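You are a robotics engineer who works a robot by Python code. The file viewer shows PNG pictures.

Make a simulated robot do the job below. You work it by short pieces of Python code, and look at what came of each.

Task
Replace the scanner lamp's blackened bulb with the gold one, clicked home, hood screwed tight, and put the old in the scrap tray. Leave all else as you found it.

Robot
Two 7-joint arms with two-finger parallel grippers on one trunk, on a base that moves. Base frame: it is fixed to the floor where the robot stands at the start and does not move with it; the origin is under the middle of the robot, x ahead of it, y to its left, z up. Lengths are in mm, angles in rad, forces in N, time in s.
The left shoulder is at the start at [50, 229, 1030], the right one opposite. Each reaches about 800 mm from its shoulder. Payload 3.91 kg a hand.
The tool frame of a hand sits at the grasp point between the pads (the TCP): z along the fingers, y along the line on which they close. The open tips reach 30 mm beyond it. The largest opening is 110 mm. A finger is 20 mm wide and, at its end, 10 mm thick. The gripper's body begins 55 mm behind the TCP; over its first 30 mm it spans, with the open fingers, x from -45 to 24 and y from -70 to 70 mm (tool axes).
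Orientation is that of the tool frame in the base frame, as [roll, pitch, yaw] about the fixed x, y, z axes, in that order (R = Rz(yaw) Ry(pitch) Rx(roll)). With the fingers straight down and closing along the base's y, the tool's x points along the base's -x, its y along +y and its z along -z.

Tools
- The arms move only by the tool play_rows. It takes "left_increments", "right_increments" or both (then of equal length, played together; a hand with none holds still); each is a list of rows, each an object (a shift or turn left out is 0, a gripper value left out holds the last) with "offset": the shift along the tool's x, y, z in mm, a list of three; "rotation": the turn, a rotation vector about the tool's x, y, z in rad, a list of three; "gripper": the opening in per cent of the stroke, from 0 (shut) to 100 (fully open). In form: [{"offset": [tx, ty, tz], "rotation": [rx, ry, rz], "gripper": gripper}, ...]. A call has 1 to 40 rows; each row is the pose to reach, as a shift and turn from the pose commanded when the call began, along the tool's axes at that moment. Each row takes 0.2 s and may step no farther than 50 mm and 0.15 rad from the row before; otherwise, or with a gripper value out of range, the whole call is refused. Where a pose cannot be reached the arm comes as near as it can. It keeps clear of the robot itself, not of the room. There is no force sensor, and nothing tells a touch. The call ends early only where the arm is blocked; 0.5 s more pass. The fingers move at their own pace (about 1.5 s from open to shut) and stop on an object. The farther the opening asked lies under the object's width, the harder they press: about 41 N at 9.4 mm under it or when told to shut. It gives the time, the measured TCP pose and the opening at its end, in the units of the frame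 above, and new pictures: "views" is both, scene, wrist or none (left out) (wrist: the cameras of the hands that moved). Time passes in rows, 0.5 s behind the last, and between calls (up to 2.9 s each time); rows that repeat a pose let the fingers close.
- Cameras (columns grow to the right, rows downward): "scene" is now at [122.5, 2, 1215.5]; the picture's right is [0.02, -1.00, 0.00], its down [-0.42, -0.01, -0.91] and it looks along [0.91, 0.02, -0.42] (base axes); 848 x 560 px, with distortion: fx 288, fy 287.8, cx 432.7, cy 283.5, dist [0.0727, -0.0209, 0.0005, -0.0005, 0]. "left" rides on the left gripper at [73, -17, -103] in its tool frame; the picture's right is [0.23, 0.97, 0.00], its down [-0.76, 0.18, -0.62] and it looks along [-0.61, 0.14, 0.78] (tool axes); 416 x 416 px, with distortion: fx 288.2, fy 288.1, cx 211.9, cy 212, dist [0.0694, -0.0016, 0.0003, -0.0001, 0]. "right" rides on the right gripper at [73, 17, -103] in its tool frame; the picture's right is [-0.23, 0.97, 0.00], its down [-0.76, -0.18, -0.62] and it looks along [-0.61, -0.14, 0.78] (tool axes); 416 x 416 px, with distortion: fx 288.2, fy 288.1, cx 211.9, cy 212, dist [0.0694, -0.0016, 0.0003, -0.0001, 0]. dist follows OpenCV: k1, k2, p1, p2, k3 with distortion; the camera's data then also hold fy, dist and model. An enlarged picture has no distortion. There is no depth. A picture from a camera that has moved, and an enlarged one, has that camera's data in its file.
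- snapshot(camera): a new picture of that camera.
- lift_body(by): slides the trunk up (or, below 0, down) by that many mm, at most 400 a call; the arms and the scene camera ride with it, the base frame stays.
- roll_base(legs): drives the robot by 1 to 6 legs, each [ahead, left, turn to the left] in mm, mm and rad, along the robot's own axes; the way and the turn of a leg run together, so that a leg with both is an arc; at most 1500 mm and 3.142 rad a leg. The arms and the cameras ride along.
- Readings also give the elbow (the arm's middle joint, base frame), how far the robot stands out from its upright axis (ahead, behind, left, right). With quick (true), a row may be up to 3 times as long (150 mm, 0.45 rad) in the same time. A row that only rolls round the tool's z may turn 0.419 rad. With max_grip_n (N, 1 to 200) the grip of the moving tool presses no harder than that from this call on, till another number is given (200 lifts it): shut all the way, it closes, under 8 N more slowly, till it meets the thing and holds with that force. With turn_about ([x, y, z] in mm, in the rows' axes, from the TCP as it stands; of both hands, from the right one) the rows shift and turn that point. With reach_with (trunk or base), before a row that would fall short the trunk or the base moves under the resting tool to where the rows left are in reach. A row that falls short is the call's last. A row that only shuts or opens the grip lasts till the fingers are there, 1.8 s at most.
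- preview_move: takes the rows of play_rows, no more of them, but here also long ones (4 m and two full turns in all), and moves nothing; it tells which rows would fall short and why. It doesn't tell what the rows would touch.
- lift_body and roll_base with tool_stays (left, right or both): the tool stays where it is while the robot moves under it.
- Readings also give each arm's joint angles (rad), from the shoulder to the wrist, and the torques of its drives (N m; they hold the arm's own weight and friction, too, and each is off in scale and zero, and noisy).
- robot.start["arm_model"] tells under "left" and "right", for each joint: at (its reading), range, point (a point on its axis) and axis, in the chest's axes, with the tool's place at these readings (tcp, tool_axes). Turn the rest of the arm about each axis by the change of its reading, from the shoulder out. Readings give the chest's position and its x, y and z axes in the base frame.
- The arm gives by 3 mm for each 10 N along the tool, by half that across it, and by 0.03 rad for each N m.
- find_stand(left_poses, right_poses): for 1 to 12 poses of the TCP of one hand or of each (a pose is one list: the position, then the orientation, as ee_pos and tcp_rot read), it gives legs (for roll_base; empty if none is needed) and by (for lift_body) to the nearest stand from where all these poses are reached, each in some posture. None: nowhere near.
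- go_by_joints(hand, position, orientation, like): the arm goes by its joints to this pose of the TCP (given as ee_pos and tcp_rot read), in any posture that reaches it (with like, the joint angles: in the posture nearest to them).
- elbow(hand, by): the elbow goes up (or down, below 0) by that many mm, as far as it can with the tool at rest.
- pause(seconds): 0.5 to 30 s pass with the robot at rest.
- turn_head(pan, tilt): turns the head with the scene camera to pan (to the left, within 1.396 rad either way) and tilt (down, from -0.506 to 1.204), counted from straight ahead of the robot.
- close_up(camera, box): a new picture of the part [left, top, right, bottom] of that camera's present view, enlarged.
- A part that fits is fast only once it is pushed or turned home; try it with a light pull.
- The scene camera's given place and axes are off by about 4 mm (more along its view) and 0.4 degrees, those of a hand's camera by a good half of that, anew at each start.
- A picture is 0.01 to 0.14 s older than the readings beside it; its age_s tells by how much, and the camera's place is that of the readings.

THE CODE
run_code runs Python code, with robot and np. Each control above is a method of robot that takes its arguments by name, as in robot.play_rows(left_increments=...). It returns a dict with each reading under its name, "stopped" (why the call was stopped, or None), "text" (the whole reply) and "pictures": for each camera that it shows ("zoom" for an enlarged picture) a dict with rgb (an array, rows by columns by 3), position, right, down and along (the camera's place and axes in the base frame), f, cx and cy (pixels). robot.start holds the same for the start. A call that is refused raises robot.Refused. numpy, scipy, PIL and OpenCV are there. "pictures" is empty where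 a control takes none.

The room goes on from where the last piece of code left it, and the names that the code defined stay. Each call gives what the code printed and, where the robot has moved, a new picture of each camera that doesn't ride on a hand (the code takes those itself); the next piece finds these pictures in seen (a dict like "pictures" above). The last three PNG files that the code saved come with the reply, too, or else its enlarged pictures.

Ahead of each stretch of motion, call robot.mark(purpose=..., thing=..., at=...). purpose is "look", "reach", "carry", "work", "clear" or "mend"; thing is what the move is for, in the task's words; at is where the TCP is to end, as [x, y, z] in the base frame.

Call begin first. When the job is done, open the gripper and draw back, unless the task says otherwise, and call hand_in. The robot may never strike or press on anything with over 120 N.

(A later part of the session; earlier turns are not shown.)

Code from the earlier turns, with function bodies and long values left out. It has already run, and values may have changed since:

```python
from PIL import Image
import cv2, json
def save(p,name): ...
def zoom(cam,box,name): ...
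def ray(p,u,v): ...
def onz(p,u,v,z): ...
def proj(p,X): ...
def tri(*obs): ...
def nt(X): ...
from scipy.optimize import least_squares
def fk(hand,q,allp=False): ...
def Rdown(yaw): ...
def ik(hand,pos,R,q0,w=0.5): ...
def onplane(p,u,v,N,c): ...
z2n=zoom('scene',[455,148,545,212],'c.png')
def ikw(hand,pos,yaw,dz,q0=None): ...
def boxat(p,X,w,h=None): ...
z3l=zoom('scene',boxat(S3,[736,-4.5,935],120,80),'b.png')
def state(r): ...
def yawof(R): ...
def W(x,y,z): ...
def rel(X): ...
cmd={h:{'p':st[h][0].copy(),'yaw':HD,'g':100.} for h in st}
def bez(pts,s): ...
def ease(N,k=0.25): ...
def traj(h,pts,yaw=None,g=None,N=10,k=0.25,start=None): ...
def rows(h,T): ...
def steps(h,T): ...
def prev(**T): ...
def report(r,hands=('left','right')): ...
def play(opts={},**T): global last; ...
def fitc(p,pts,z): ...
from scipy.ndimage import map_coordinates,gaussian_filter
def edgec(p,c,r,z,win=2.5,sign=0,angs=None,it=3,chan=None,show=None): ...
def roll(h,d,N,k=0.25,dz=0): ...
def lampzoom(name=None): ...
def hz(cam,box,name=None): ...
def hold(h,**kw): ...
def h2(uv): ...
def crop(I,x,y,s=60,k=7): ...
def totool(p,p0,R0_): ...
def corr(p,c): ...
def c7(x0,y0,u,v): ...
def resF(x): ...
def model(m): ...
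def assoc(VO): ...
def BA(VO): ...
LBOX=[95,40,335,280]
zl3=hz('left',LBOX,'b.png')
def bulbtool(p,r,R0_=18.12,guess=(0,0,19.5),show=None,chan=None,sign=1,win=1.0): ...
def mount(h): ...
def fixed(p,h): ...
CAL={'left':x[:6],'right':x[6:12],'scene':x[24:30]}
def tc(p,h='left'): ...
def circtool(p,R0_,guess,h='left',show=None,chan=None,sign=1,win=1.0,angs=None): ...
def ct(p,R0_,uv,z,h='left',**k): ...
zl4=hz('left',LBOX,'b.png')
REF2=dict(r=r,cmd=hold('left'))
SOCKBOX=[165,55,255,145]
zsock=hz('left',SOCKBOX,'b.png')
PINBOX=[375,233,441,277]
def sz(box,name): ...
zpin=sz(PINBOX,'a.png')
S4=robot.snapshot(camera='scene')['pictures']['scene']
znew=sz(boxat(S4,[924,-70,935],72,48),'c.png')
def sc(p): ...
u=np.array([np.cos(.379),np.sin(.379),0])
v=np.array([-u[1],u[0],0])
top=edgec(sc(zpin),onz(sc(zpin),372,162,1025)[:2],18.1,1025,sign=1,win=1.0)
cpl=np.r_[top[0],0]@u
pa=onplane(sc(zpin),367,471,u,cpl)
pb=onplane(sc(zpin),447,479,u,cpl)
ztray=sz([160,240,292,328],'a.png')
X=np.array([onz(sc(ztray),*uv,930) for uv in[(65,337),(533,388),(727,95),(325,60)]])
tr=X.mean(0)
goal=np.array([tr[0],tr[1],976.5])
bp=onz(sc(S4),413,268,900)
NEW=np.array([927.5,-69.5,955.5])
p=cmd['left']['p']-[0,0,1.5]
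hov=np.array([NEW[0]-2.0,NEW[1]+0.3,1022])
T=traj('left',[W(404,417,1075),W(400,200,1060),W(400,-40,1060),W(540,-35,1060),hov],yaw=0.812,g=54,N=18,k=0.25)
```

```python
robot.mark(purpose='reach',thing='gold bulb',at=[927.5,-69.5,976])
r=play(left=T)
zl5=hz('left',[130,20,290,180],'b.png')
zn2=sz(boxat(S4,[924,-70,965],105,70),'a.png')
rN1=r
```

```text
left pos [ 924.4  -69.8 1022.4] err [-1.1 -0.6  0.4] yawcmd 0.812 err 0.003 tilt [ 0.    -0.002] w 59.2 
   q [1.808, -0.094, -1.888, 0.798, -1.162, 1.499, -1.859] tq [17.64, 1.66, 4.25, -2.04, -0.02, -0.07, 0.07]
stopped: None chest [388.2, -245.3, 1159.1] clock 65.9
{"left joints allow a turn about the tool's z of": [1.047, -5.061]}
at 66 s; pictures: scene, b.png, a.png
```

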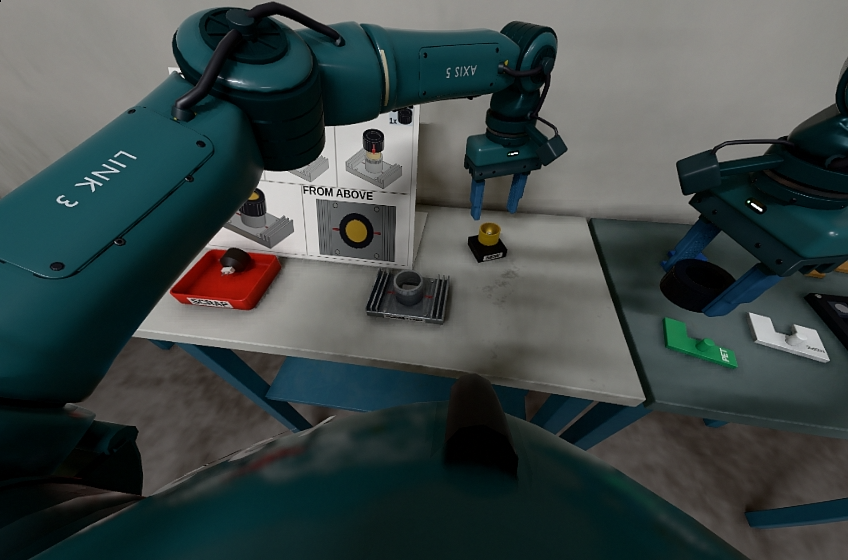

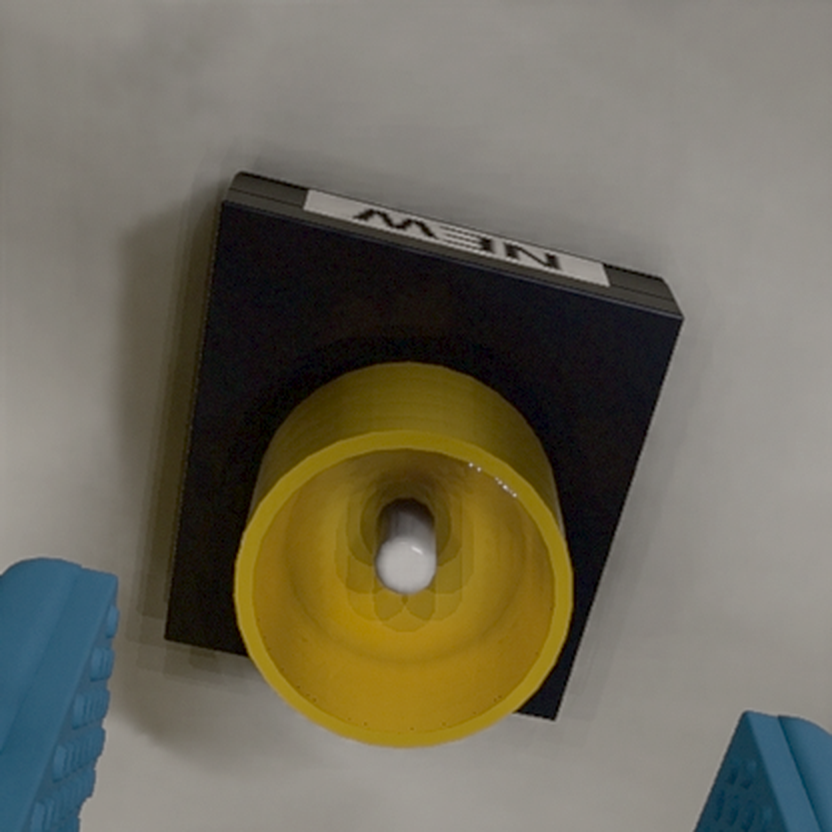

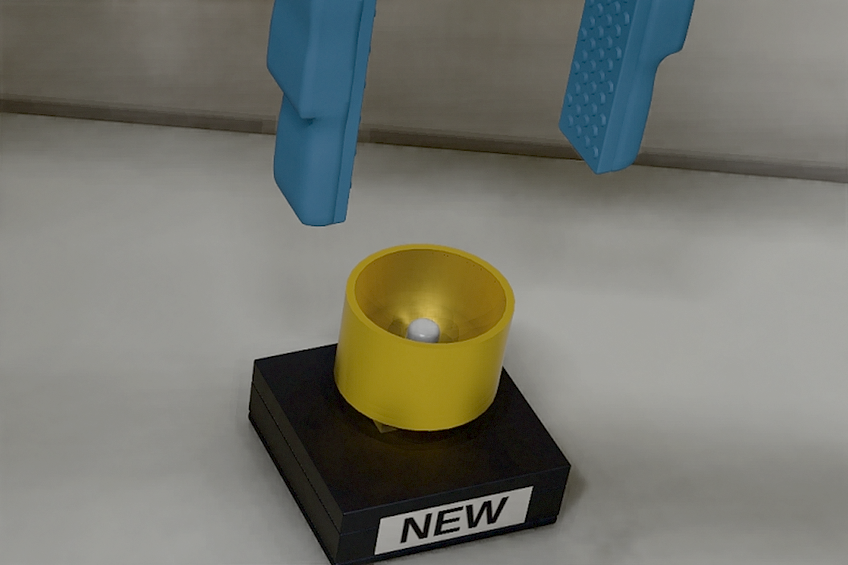

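```python
Xo=ct(zl4,18.12,(400,452),20)[0]
far=np.radians(np.arange(110,251,5))
print('old outer',edgec(tc(zl4),Xo[:2],20,Xo[2],sign=1,win=.8,angs=np.radians(np.r_[120:241:4])))
# radius about the known centre
def radii(pt,X,angs,r,win,sign,chan=None):
    im=pt['rgb'].astype(float);im=im.mean(2) if chan is None else chan(im);im=gaussian_filter(np.log(np.maximum(im,0)+8),0.8);rr=np.linspace(r-win,r+win,81);o=[]
    for a in angs:
        uv=proj(pt,np.c_[X[0]+rr*np.cos(a),X[1]+rr*np.sin(a),np.full_like(rr,X[2])]);g=gaussian_filter(np.gradient(map_coordinates(im,[uv[:,1],uv[:,0]],order=1)),2)
        o.append(rr[np.argmax(sign*g)])
    return np.array(o)
print(radii(tc(zl4),Xo,np.radians(np.r_[150:211:6]),20,.8,1))
G=lambda im:im[...,1]
print('inner',ct(zl5,18.1,(404,590),66,chan=G,show='a.png'))
pts=[h2(x) for x in[(235,590),(573,590),(404,746),(407,432),(280,703),(528,703),(290,470),(518,474)]]
print('outer by hand',[ (z,)+fitc(tc(zl5),pts,z) for z in(62,66,70)])
cs_=[h2(x) for x in[(223,202),(683,320),(555,719),(165,638)]]
for z in(98,102,106):
    X=np.array([onz(tc(zl5),*uv,z) for uv in cs_]);e=np.roll(X,-1,0)-X
    print(z,X.mean(0),np.linalg.norm(e,axis=1),(np.arctan2(e[:,1],e[:,0])+np.pi/4)%(np.pi/2)-np.pi/4)
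a=onz(tc(zl4),*h2((223,160)),132);b=onz(tc(zl4),*h2((566,240)),132);print('red marks in tool',(a+b)/2,np.linalg.norm(a-b),np.arctan2(*(b-a)[[1,0]])-np.pi/2)
a=onz(tc(zsock),*h2((355,430)),125);b=onz(tc(zsock),*h2((473,459)),125);print('holes in tool',(a+b)/2,np.linalg.norm(a-b),np.arctan2(*(b-a)[[1,0]])-np.pi/2)
```

```text
old outer (array([-0.948, -0.006]), np.float64(20.03959881891998), np.float64(0.04696223585211852), 26)
[19.82 19.94 19.8  19.98 19.74 19.88 19.9  20.16 20.   20.06 20.  ]
inner (array([-3.613, -1.046, 68.181]), np.float64(0.045), 67)
outer by hand [(62, array([-1.067, -1.512]), np.float64(19.52184505632157), np.float64(0.2799381570015035)), (66, array([-2.836, -1.158]), np.float64(19.997930510640682), np.float64(0.2867650980141385)), (70, array([-4.604, -0.803]), np.float64(20.474015964959804), np.float64(0.293592039026775))]
98 [-1.188 -1.427 98.   ] [58.135 57.574 58.044 57.919] [ 0.002 -0.002 -0.004 -0.003]
102 [ -2.641  -1.135 102.   ] [59.298 58.726 59.204 59.077] [ 0.002 -0.002 -0.004 -0.003]
106 [ -4.094  -0.842 106.   ] [60.461 59.877 60.365 60.235] [ 0.002 -0.002 -0.004 -0.003]
red marks in tool [ -0.677  -0.484 132.   ] 79.3651382394051 -0.005882294767713514
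holes in tool [ -1.595  -0.302 125.   ] 10.147343136842121 0.007785309027357634
at 66 s; pictures: a.png
```

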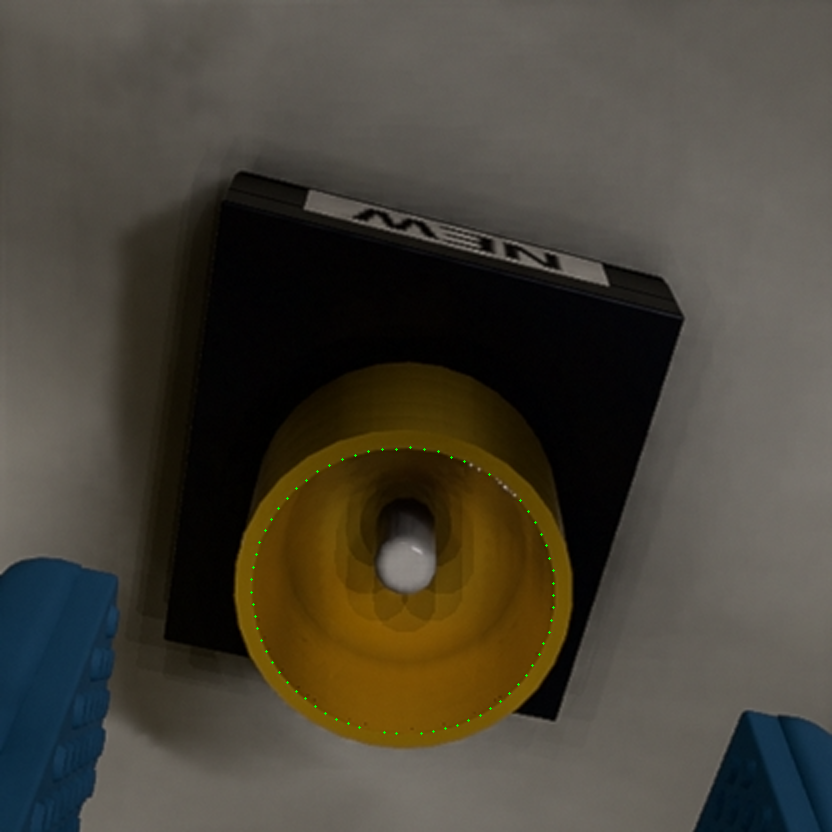

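```python
d=Rdown(cmd['left']['yaw'])@np.array([-2.1,-1.2,46.3]);p=cmd['left']['p']+d
T=traj('left',[p+[0,0,25],p],g=46,N=4)
r=play(left=T)
zl6=hz('left',LBOX,'b.png');zn3=sz(boxat(S4,[924,-70,950],105,70),'a.png')
print('inner',ct(zl6,18.0,(400,452),20.7,chan=G,show='c.png',win=1.3))
print('outer',edgec(tc(zl6),[-1.1,0],20,20.7,sign=0,win=.9,chan=lambda im:np.maximum(im[...,0]-im[...,2],0)+20,angs=np.radians(np.r_[70:291:4])))
```

```text
left pos [928.2 -68.8 976.1] err [ 0.384 -0.298  0.4  ] yawcmd 0.812 err 0.003 tilt [-0.001 -0.   ] w 50.7 
   q [1.726, -0.106, -1.916, 0.782, -1.201, 1.433, -1.864] tq [16.81, 0.44, 4.1, -2.65, 0.02, 0.01, 0.05]
stopped: None chest [388.3, -245.3, 1159.1] clock 67.4
{"left joints allow a turn about the tool's z of": [1.047, -5.061]}
inner (array([-0.359,  1.257, 20.399]), np.float64(0.058), 61)
outer (array([-0.476,  1.22 ]), np.float64(20.222018595254955), np.float64(0.055818928498112624), 49)
at 67 s; pictures: scene, b.png, a.png, c.png
```

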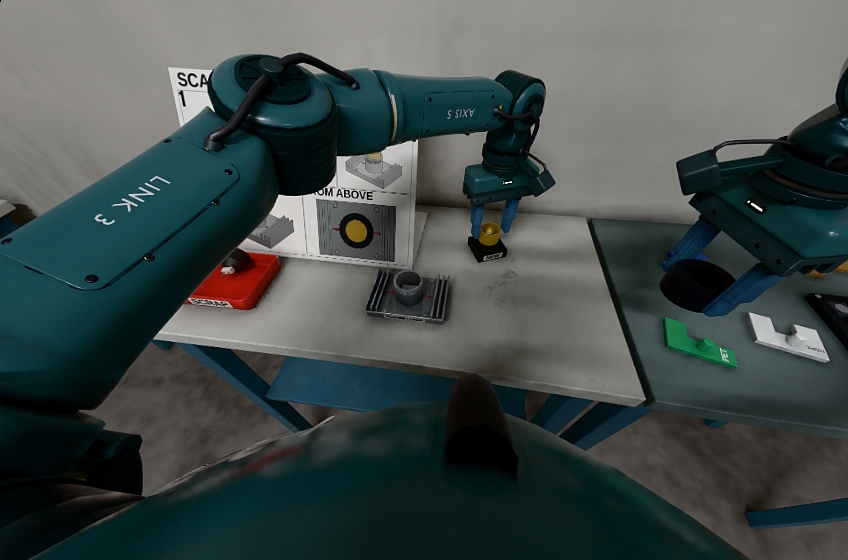

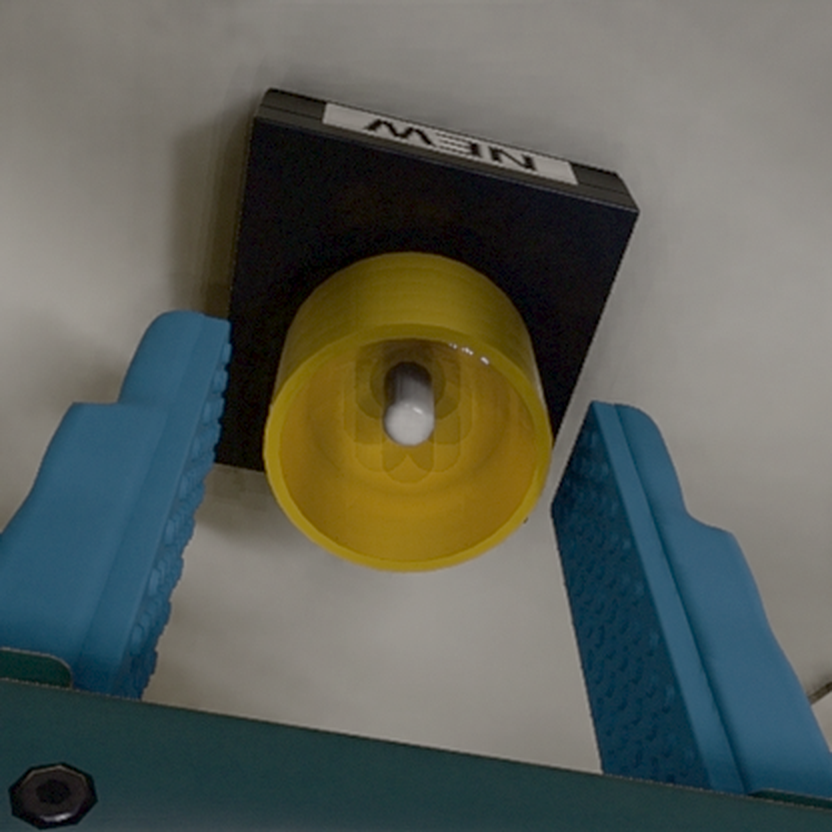

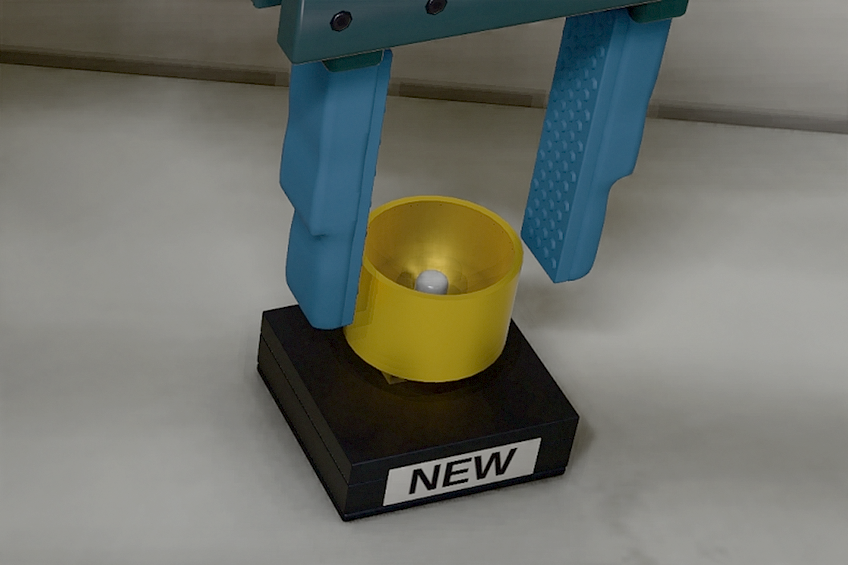

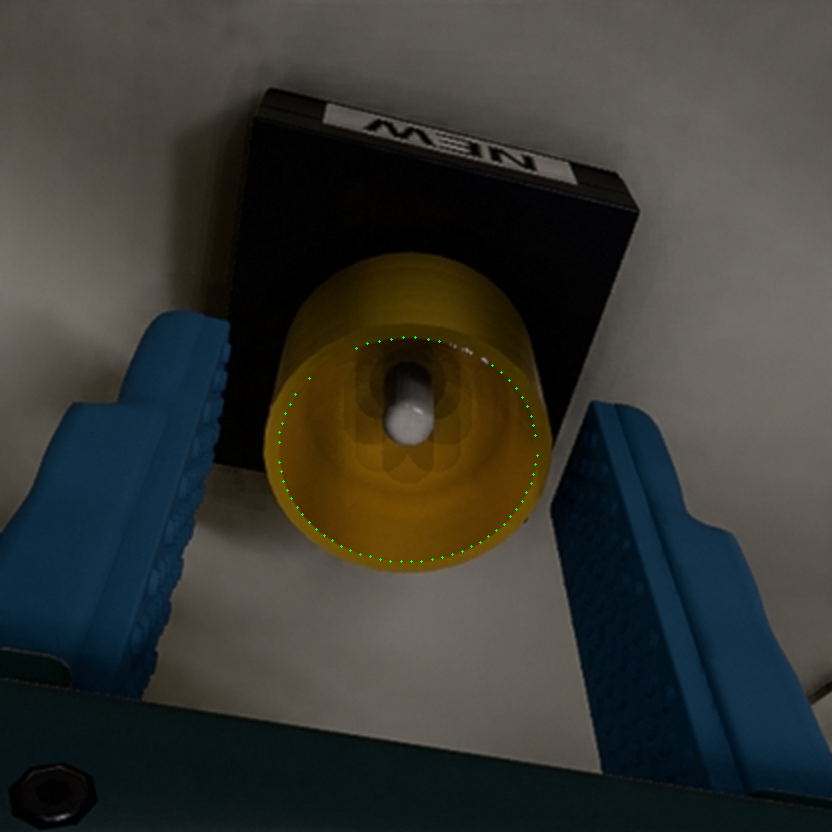

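```python
p=cmd['left']['p']+Rdown(cmd['left']['yaw'])@np.array([0.3,1.1,0])
r=play({'max_grip_n':35},left=[hold('left',p=p,g=42),hold('left',p=p,g=0)])
zl7=hz('left',LBOX,'c.png');print(ct(zl7,18.0,(400,452),20.7,chan=G,win=1.3))
robot.mark(purpose='carry',thing='gold bulb to the lamp socket',at=[738.6,-2.6,985])
r=play(left=[hold('left',p=p+[0,0,dz]) for dz in(4,12,24,36)])
zl8=hz('left',LBOX,'b.png');zn4=sz(boxat(S4,[924,-70,955],105,70),'a.png')
print(ct(zl8,18.0,(400,452),20.7,chan=G,win=1.3))
```

```text
left pos [927.4 -69.3 976.5] err [ 0.589 -1.337  0.8  ] yawcmd 0.812 err 0.003 tilt [ 0.    -0.002] w 38.3 
   q [1.728, -0.103, -1.915, 0.787, -1.201, 1.433, -1.862] tq [16.27, 0.96, 3.74, -1.64, -0.03, -0.03, 0.09]
stopped: None chest [388.0, -245.3, 1159.1] clock 68.2
{"left joints allow a turn about the tool's z of": [1.047, -5.061]}
(array([-0.915,  0.165, 22.963]), np.float64(0.446), 72)
left pos [ 928.6  -69.5 1013.3] err [ 1.789 -1.537  1.6  ] yawcmd 0.812 err 0.003 tilt [ 0.    -0.002] w 38.3 
   q [1.799, -0.11, -1.923, 0.771, -1.138, 1.48, -1.878] tq [16.67, 0.63, 4.16, -2.78, -0.01, 0.04, -0.03]
stopped: None chest [387.7, -246.1, 1158.0] clock 69.7
{"left joints allow a turn about the tool's z of": [1.047, -5.061]}
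(array([-1.   ,  0.111, 23.05 ]), np.float64(0.356), 66)
at 70 s; pictures: scene, c.png, b.png, a.png
```

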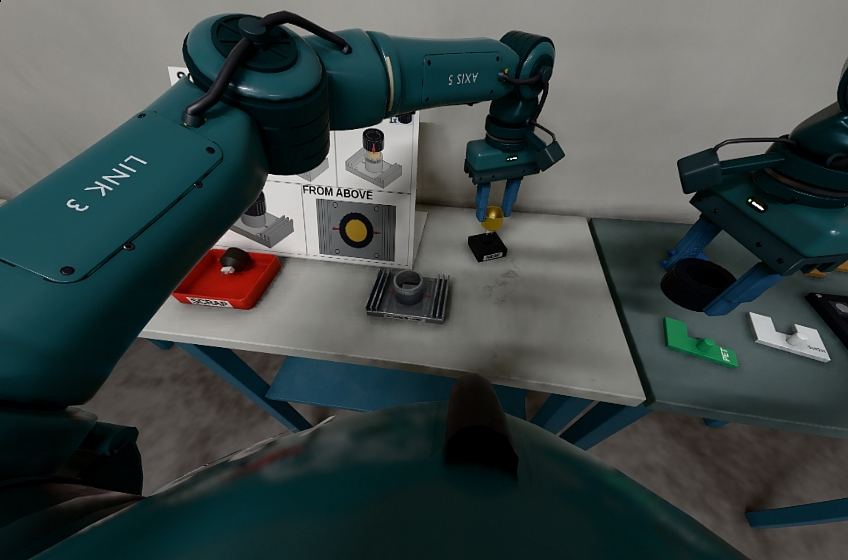

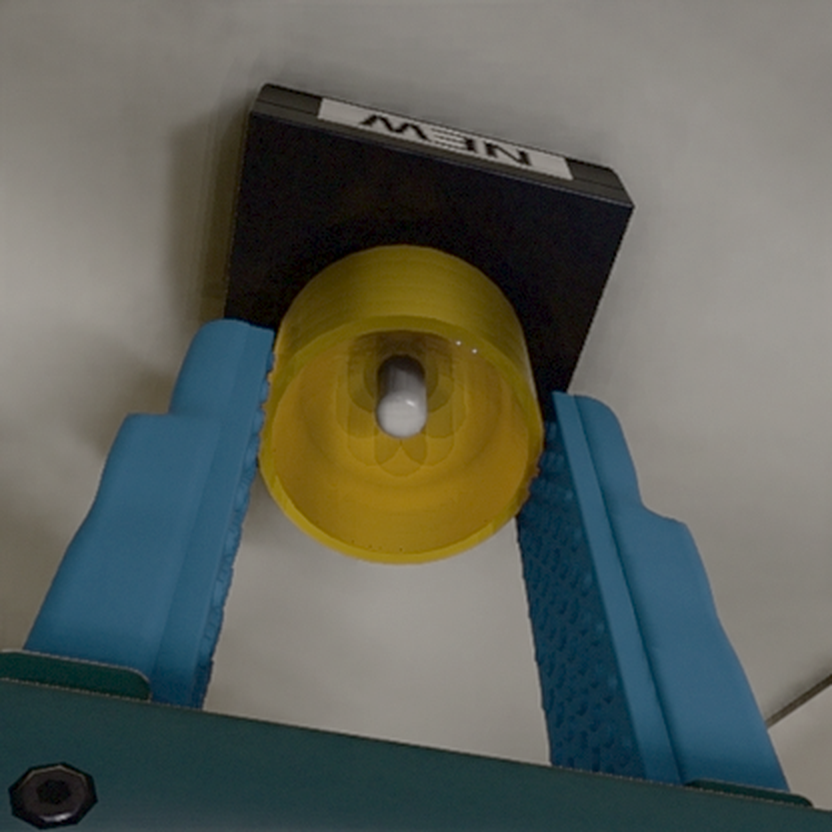

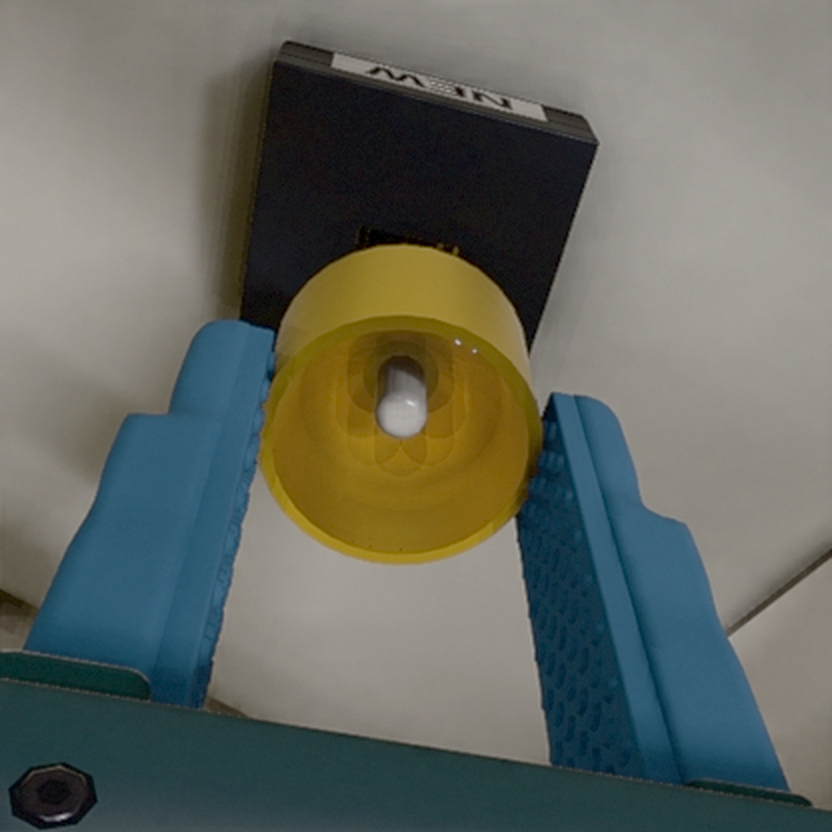

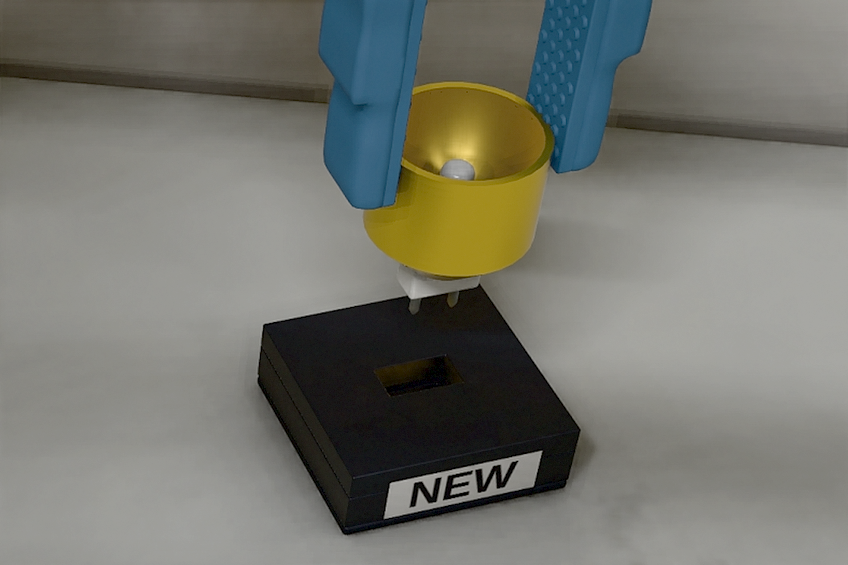

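```python
Xn=ct(zl8,18.05,(402,443),21,chan=G,win=0.8,show='c.png');print(Xn,ct(zl7,18.05,(402,443),21,chan=G,win=0.8))
Xn=Xn[0]
hov=REF2['cmd']['p']+Rdown(0.383)@(Xo-Xn);print(hov)
T=traj('left',[W(540,-30,1050),W(440,30,1048),hov],yaw=0.383,N=9,k=0.3)
print(np.array([rel(w['p']) for w in T]))
r=play(left=T)
zl9=hz('left',LBOX,'b.png');zsock2=hz('left',SOCKBOX,'c.png');zpin2=sz(PINBOX,'a.png')
```

```text
(array([ 4.569, -0.576, 15.538]), np.float64(0.241), 57) (array([ 3.519, -0.406, 16.971]), np.float64(0.311), 62)
[ 742.987    0.419 1039.86 ]
[[ 559.993  -29.276 1019.156]
 [ 543.088  -23.298 1030.104]
 [ 517.838   -9.857 1038.675]
 [ 493.386    6.832 1042.913]
 [ 470.5     26.024 1044.567]
 [ 449.857   47.668 1044.396]
 [ 432.55    71.991 1042.785]
 [ 423.36    90.888 1040.922]
 [ 420.203  100.348 1039.86 ]]
left pos [ 744.    -0.5 1040.5] err [ 1.013 -0.919  0.64 ] yawcmd 0.383 err 0.003 tilt [ 0.002 -0.001] w 38.3 
   q [2.014, 0.543, -1.883, 1.854, -1.223, 1.4, -1.908] tq [13.21, -0.91, 5.89, -2.42, 0.1, 0.1, 0.03]
stopped: None chest [388.8, -246.2, 1159.8] clock 72.0
{"left joints allow a turn about the tool's z of": [1.047, -5.236]}
at 72 s; pictures: scene, b.png, c.png, a.png
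```

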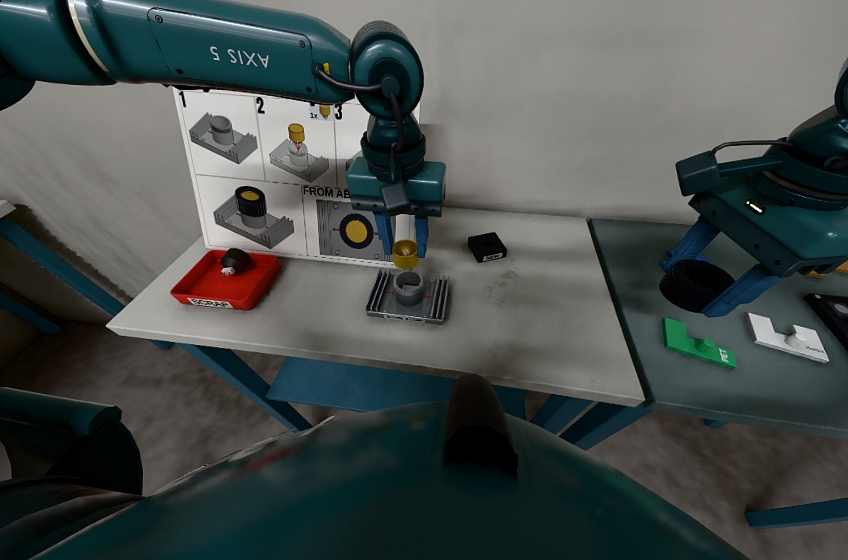

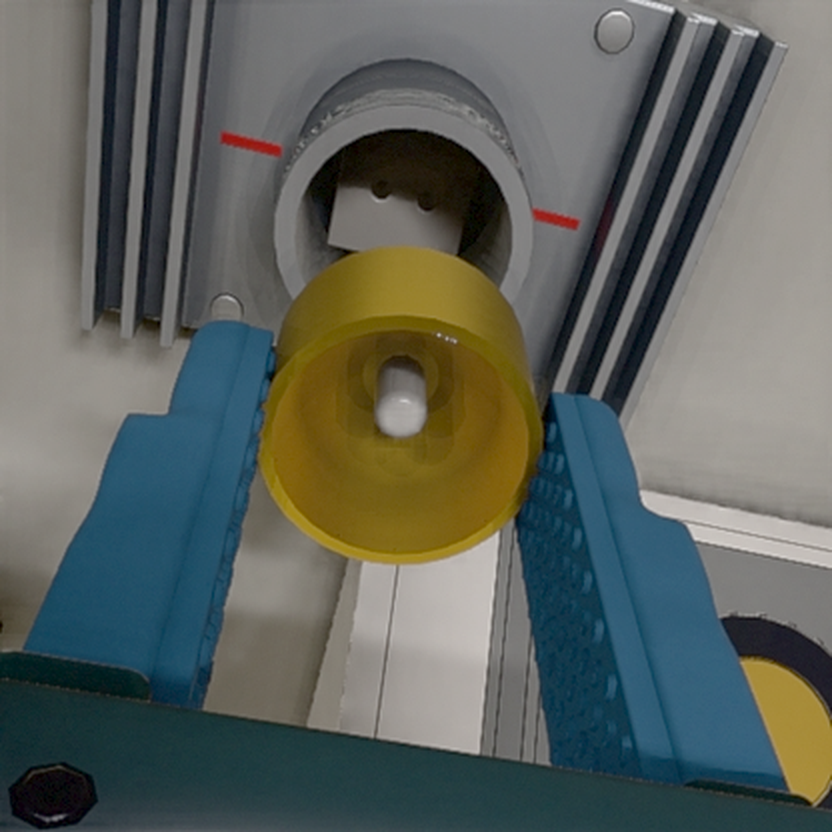

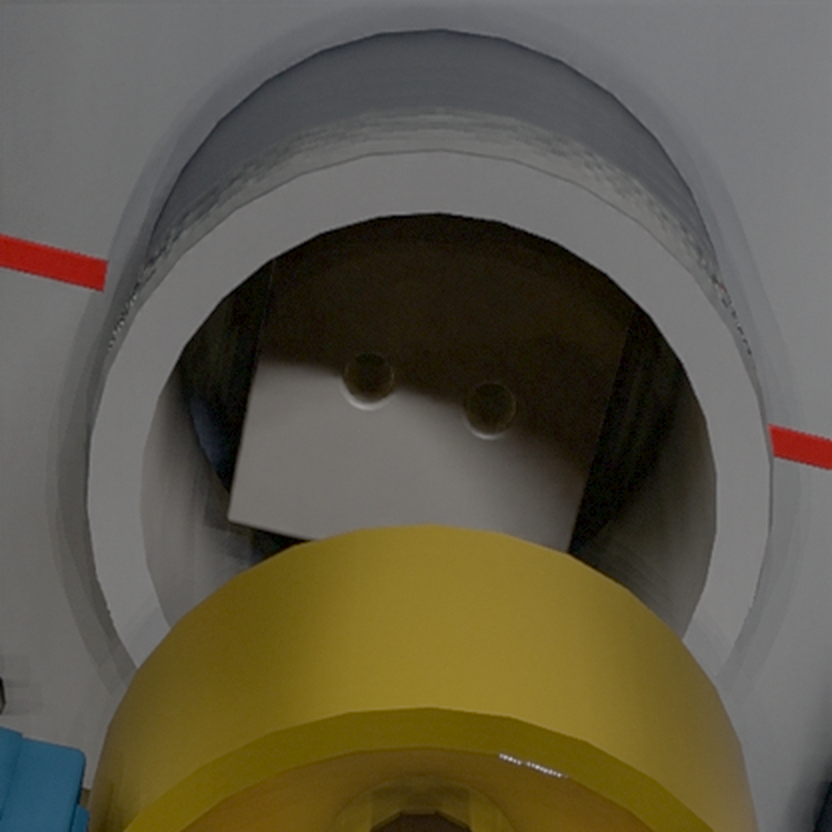

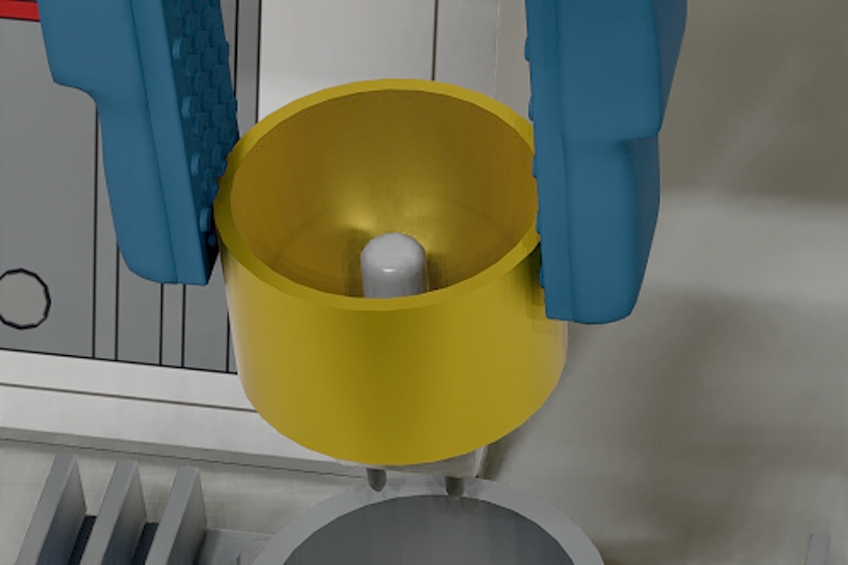

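```python
def cr(p,x0,y0,w,h,k=4,g=0.7): return np.array(Image.fromarray((255*(p['rgb'][y0:y0+h,x0:x0+w]/255.)**g).astype('uint8')).resize((w*k,h*k),Image.BICUBIC))
A=cr(zpin,300,410,200,100);B=cr(zpin2,310,430,200,100)
Image.fromarray(np.vstack([A,B])).save('a.png')
YB=lambda im:np.maximum(im[...,0]-im[...,2],0)+30
def edgepts(pt,X,r,angs,win,sign,chan):
    rr=radii(pt,X,angs,r,win,sign,chan);return proj(pt,np.c_[X[0]+rr*np.cos(angs),X[1]+rr*np.sin(angs),np.full_like(rr,X[2])]),rr
def show(p,pts,name):
    I=cv2.resize((255*(p['rgb']/255.)**0.6).astype('uint8'),None,fx=2,fy=2,interpolation=cv2.INTER_CUBIC)
    for q in pts: cv2.circle(I,(int(q[0]*2+1),int(q[1]*2+1)),1,(255,0,0),-1)
    Image.fromarray(I).save(name)
far=np.radians(np.r_[125:236:5]);near=np.radians(np.r_[-50:51:5])
for nm,p,X,ch,sg in[('old',zl4,Xo,None,1),('new free',zl6,np.array([-.4,1.25,20.4]),YB,-1),('new held',zl9,np.array([.6,.1,21.]),YB,-1)]:
    pt=tc(p);a,ra=edgepts(pt,X,20,far,1.2,sg,ch);b,rb=edgepts(pt,X+[0,0,26],20,near,1.5,sg,ch)
    def f(y):
        return np.r_[[np.linalg.norm(onz(pt,*q,y[2])[:2]-y[:2])-20.05 for q in a],[np.linalg.norm(onz(pt,*q,y[2]+26)[:2]-y[:2])-20.05 for q in b]]
    s=least_squares(f,X,loss='soft_l1',f_scale=.1);print(nm,s.x,np.median(np.abs(s.fun)),'far',np.median(ra),'near',np.median(rb))
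    show(p,np.r_[a,b],'b.png' if nm=='old' else 'c.png')
```

```text
old [-1.598  0.132 21.514] 0.09618411353081413 far 19.94 near 19.85
new free [-0.891  1.344 21.056] 0.047411312987756915 far 20.03 near 19.8125
new held [-0.456  0.036 22.054] 0.08296760654716273 far 20.36 near 19.4375
at 72 s; pictures: a.png, b.png, c.png
```

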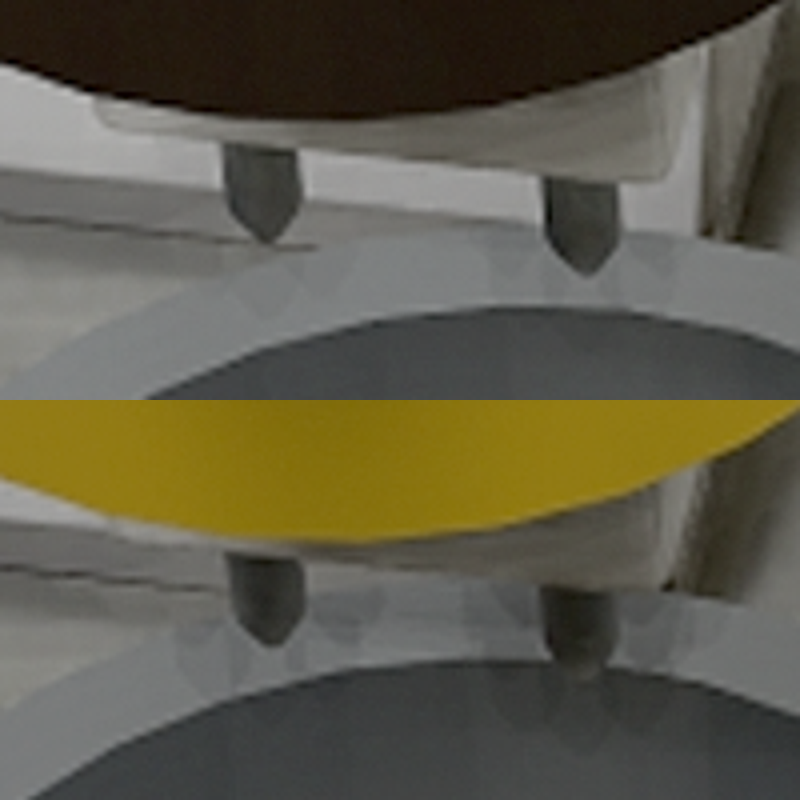

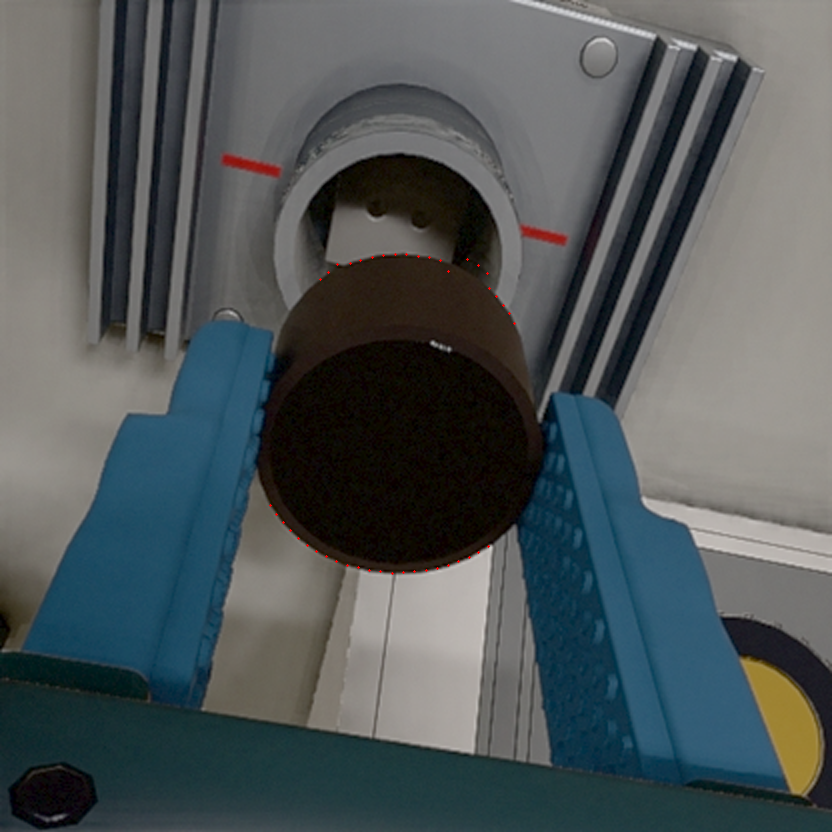

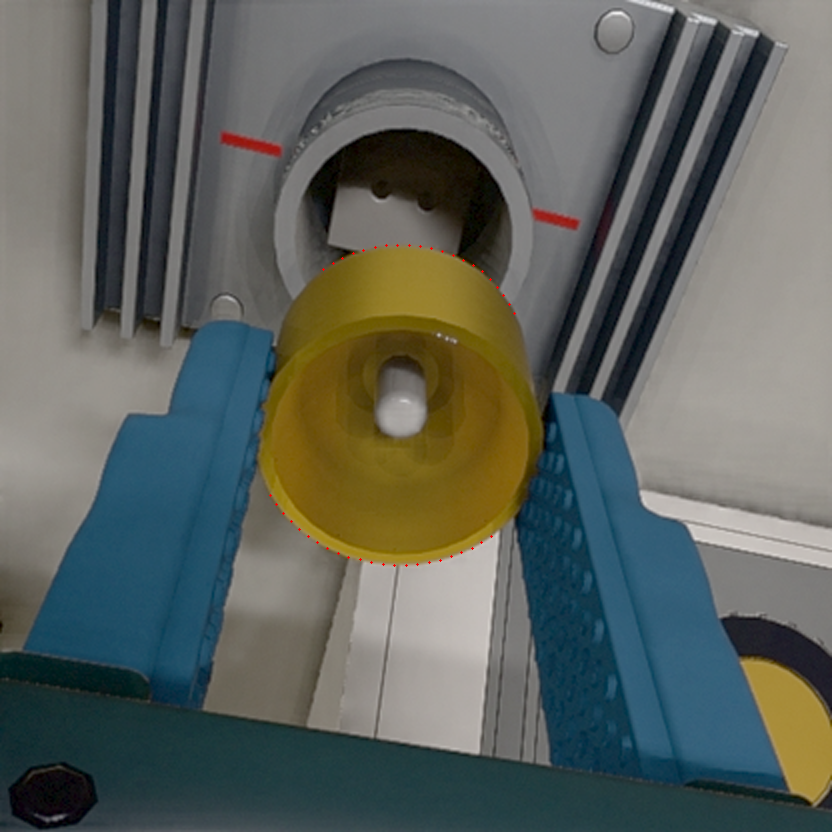

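```python
dz=REF2['cmd']['p'][2]-cmd['left']['p'][2]
a=onz(tc(zsock2),*h2((369,380)),125-dz);b=onz(tc(zsock2),*h2((490,410)),125-dz);H=(a+b)/2;print(H,np.linalg.norm(a-b),np.arctan2(*(b-a)[[1,0]])-np.pi/2)
angs=np.radians(np.r_[-100:101:4])
c_old=edgec(tc(zsock),onz(tc(zsock),*h2((413,535)),95)[:2],20.8,95,sign=1,win=1.2,angs=angs);print(c_old)
c_new=edgec(tc(zsock2),onz(tc(zsock2),*h2((431,480)),95-dz)[:2],20.8,95-dz,sign=1,win=1.2,angs=angs);print(c_new)
print('seated ref',edgec(tc(zl3),[-1,0],24,35.3,sign=0,win=1.2,angs=np.radians(np.r_[-50:51:4])))
```

```text
[  4.193  -0.323 119.86 ] 10.062220013191737 0.006986298405746716
(array([ 2.757, -0.912]), np.float64(19.929382711599164), np.float64(0.5027408022582323), 51)
(array([10.451, -1.079]), np.float64(19.292874406885723), np.float64(0.43071366166308706), 49)
seated ref (array([-0.046, -0.285]), np.float64(23.972965577211152), np.float64(0.05729421970619821), 21)
at 72 s; pictures: none, as the robot has not moved
```

```python
print(onz(tc(zl4),*h2((598,57)),131)-onz(tc(zl9),*h2((614,31)),131-dz), onz(tc(zl4),*h2((566,240)),132)-onz(tc(zl9),*h2((578,224)),132-dz))
p=cmd['left']['p']+Rdown(0.383)@np.array([4.7,-0.3,0]);p[2]=1003;print(p)
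T=traj('left',[[p[0],p[1],1034],[p[0],p[1],1025],p],N=5,k=0.3)
r=play(left=T)
zl10=hz('left',LBOX,'b.png');zs18=sz([375,250,441,294+6],'a.png')
```

```text
[-5.899 -0.419  5.14 ] [-5.608 -0.239  5.14 ]
[ 738.74    -1.615 1003.   ]
left pos [ 739.1   -2.5 1003. ] err [ 0.36  -0.885  0.   ] yawcmd 0.383 err 0.003 tilt [-0.    -0.002] w 38.3 
   q [1.972, 0.538, -1.937, 1.892, -1.285, 1.323, -1.873] tq [13.01, -0.22, 6.16, -1.63, -0.07, -0.1, 0.02]
stopped: None chest [388.8, -247.4, 1158.5] clock 73.4
{"left joints allow a turn about the tool's z of": [1.047, -5.236]}
at 73 s; pictures: scene, b.png, a.png
```

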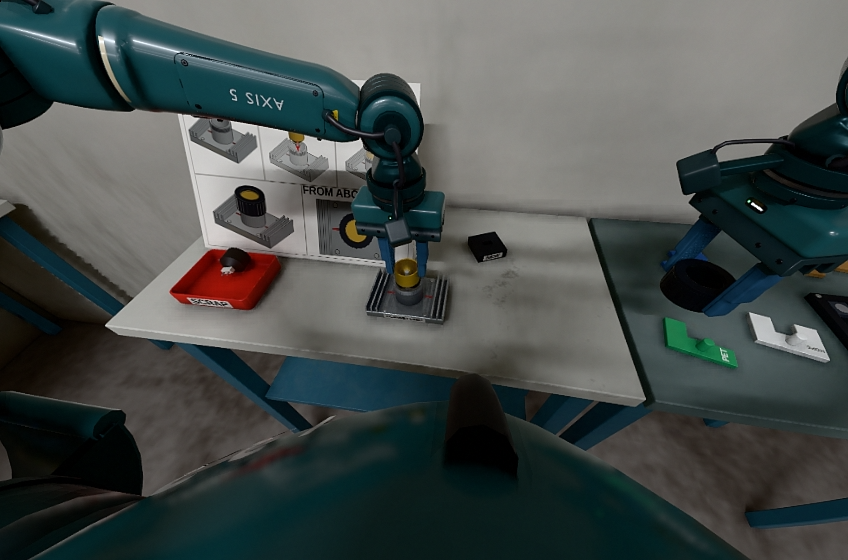

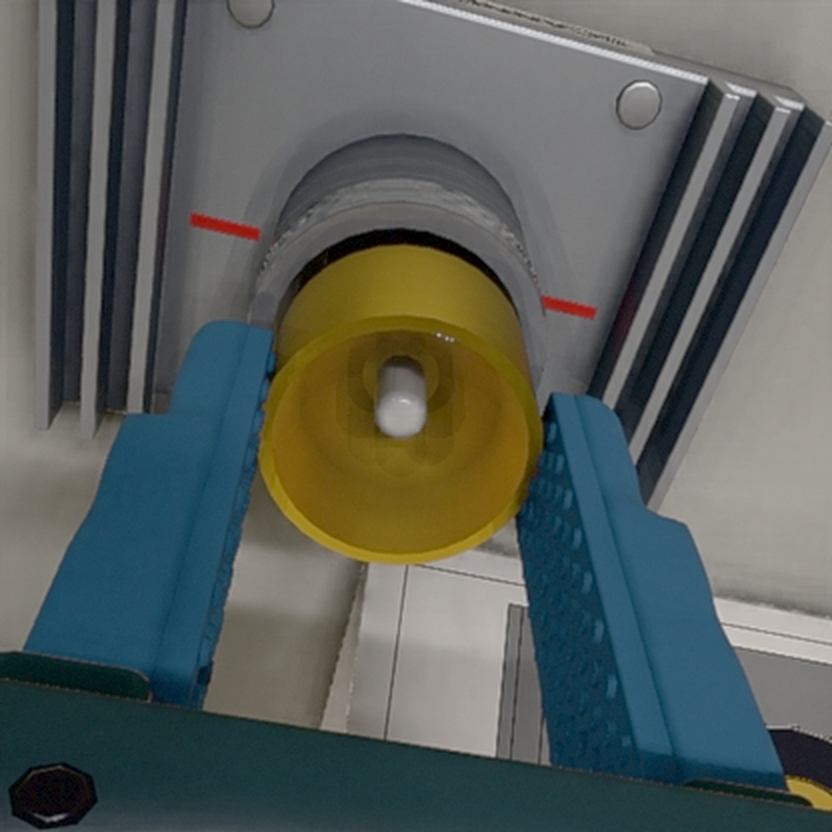

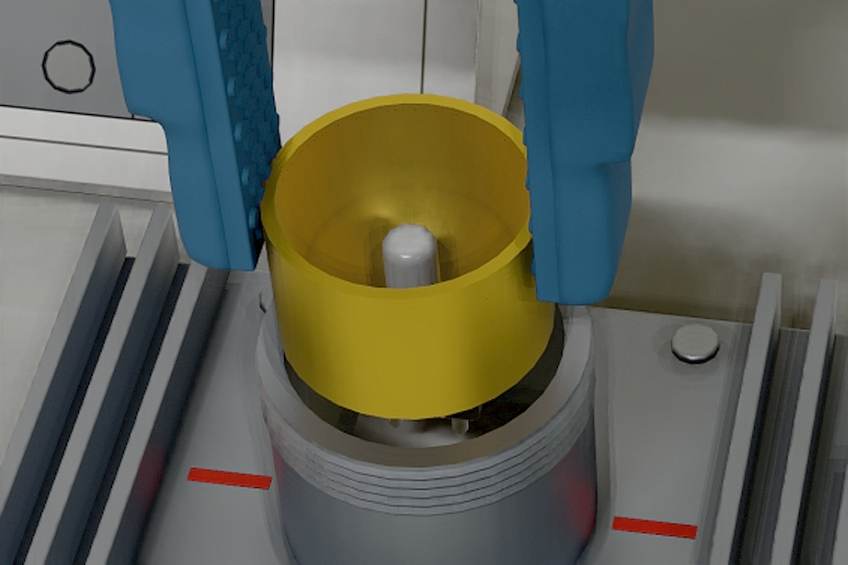

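```python
def redends(p):
    im=p['rgb'].astype(float);m=np.clip(im[...,0]-np.maximum(im[...,1],im[...,2])*1.0,0,None)*( (im[...,0]>2.2*im[...,1]+10))
    from scipy.ndimage import label
    lab,n_=label(m>25);out=[]
    for i in range(1,n_+1):
        ys,xs=np.nonzero(lab==i)
        if len(xs)>40: out.append((xs,ys))
    return out
def lamp_tool(p,ends,L=79.7,h='left'):
    pt=tc(p,h);z=80
    for _ in range(3):
        a=onz(pt,*ends[0],z);b=onz(pt,*ends[1],z);o=pt['position'];z=o[2]+(z-o[2])*L/np.linalg.norm(a-b)
    a=onz(pt,*ends[0],z);b=onz(pt,*ends[1],z);return (a+b)/2,np.arctan2(*(b-a)[[1,0]])-np.pi/2
print('seated',lamp_tool(zl3,[h2((177,258)),h2((611,354))]))
print('hover old',lamp_tool(zl4,[h2((223,160)),h2((566,240))]))
print('hover new',lamp_tool(zl9,[h2((221,137)),h2((578,224))]))
print('now',lamp_tool(zl10,[h2((191,219)),h2((596,313))]))
print(onz(tc(zl3),*h2((658,134)),71.5),onz(tc(zl10),*h2((639,104)),71.5+17.6))
```

```text
seated (array([-0.191,  0.059, 71.682]), np.float64(-0.002916741465210926))
hover old (array([ -0.982,  -0.418, 132.987]), np.float64(-0.005882294767713292))
hover new (array([  5.49 ,  -0.651, 125.88 ]), np.float64(0.001035499445761534))
now (array([ 0.556, -0.406, 88.725]), np.float64(0.0020976087363406837))
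[37.787 33.79  71.5  ] [38.227 33.75  89.1  ]
at 73 s; pictures: none, as the robot has not moved
```

```python
robot.mark(purpose='work',thing='gold bulb, press home',at=[739,-2.7,985.5])
p=cmd['left']['p']+Rdown(0.383)@np.array([-0.4,-0.3,0])
T=[hold('left',p=np.array([p[0],p[1],z]),yaw=0.381) for z in(999,995,992,989,986,983,981)]
r=play(left=T)
zl11=hz('left',LBOX,'b.png');zs19=lampzoom('a.png')
def redauto(p):
    comps=redends(p);P_=np.vstack([np.c_[xs,ys] for xs,ys in comps]).astype(float);c=P_.mean(0);d=np.linalg.svd(P_-c)[2][0];d*=np.sign(d[0])
    s=(P_-c)@d;return [c+d*(np.sort(s)[:4].mean()-.2),c+d*(np.sort(s)[-4:].mean()+.2)]
for p_ in(zl3,zl10,zl11): print(lamp_tool(p_,redauto(p_)))
```

```text
left pos [739.5  -3.2 988.1] err [ 0.277 -1.456  7.1  ] yawcmd 0.381 err 0.005 tilt [ 0.002 -0.003] w 38.3 
   q [1.941, 0.534, -1.951, 1.894, -1.319, 1.297, -1.864] tq [7.68, -1.03, 1.94, -0.81, -0.27, -0.09, 0.08]
stopped: None chest [387.6, -245.7, 1159.3] clock 74.9
{"left joints allow a turn about the tool's z of": [1.047, -5.061]}
(array([-0.213, -0.134, 71.944]), np.float64(-0.002709241407994556))
(array([ 0.495, -0.638, 88.871]), np.float64(0.0041544725539246485))
(array([ 0.642,  0.008, 73.244]), np.float64(0.004240542819260229))
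at 75 s; pictures: scene, b.png, a.png
```

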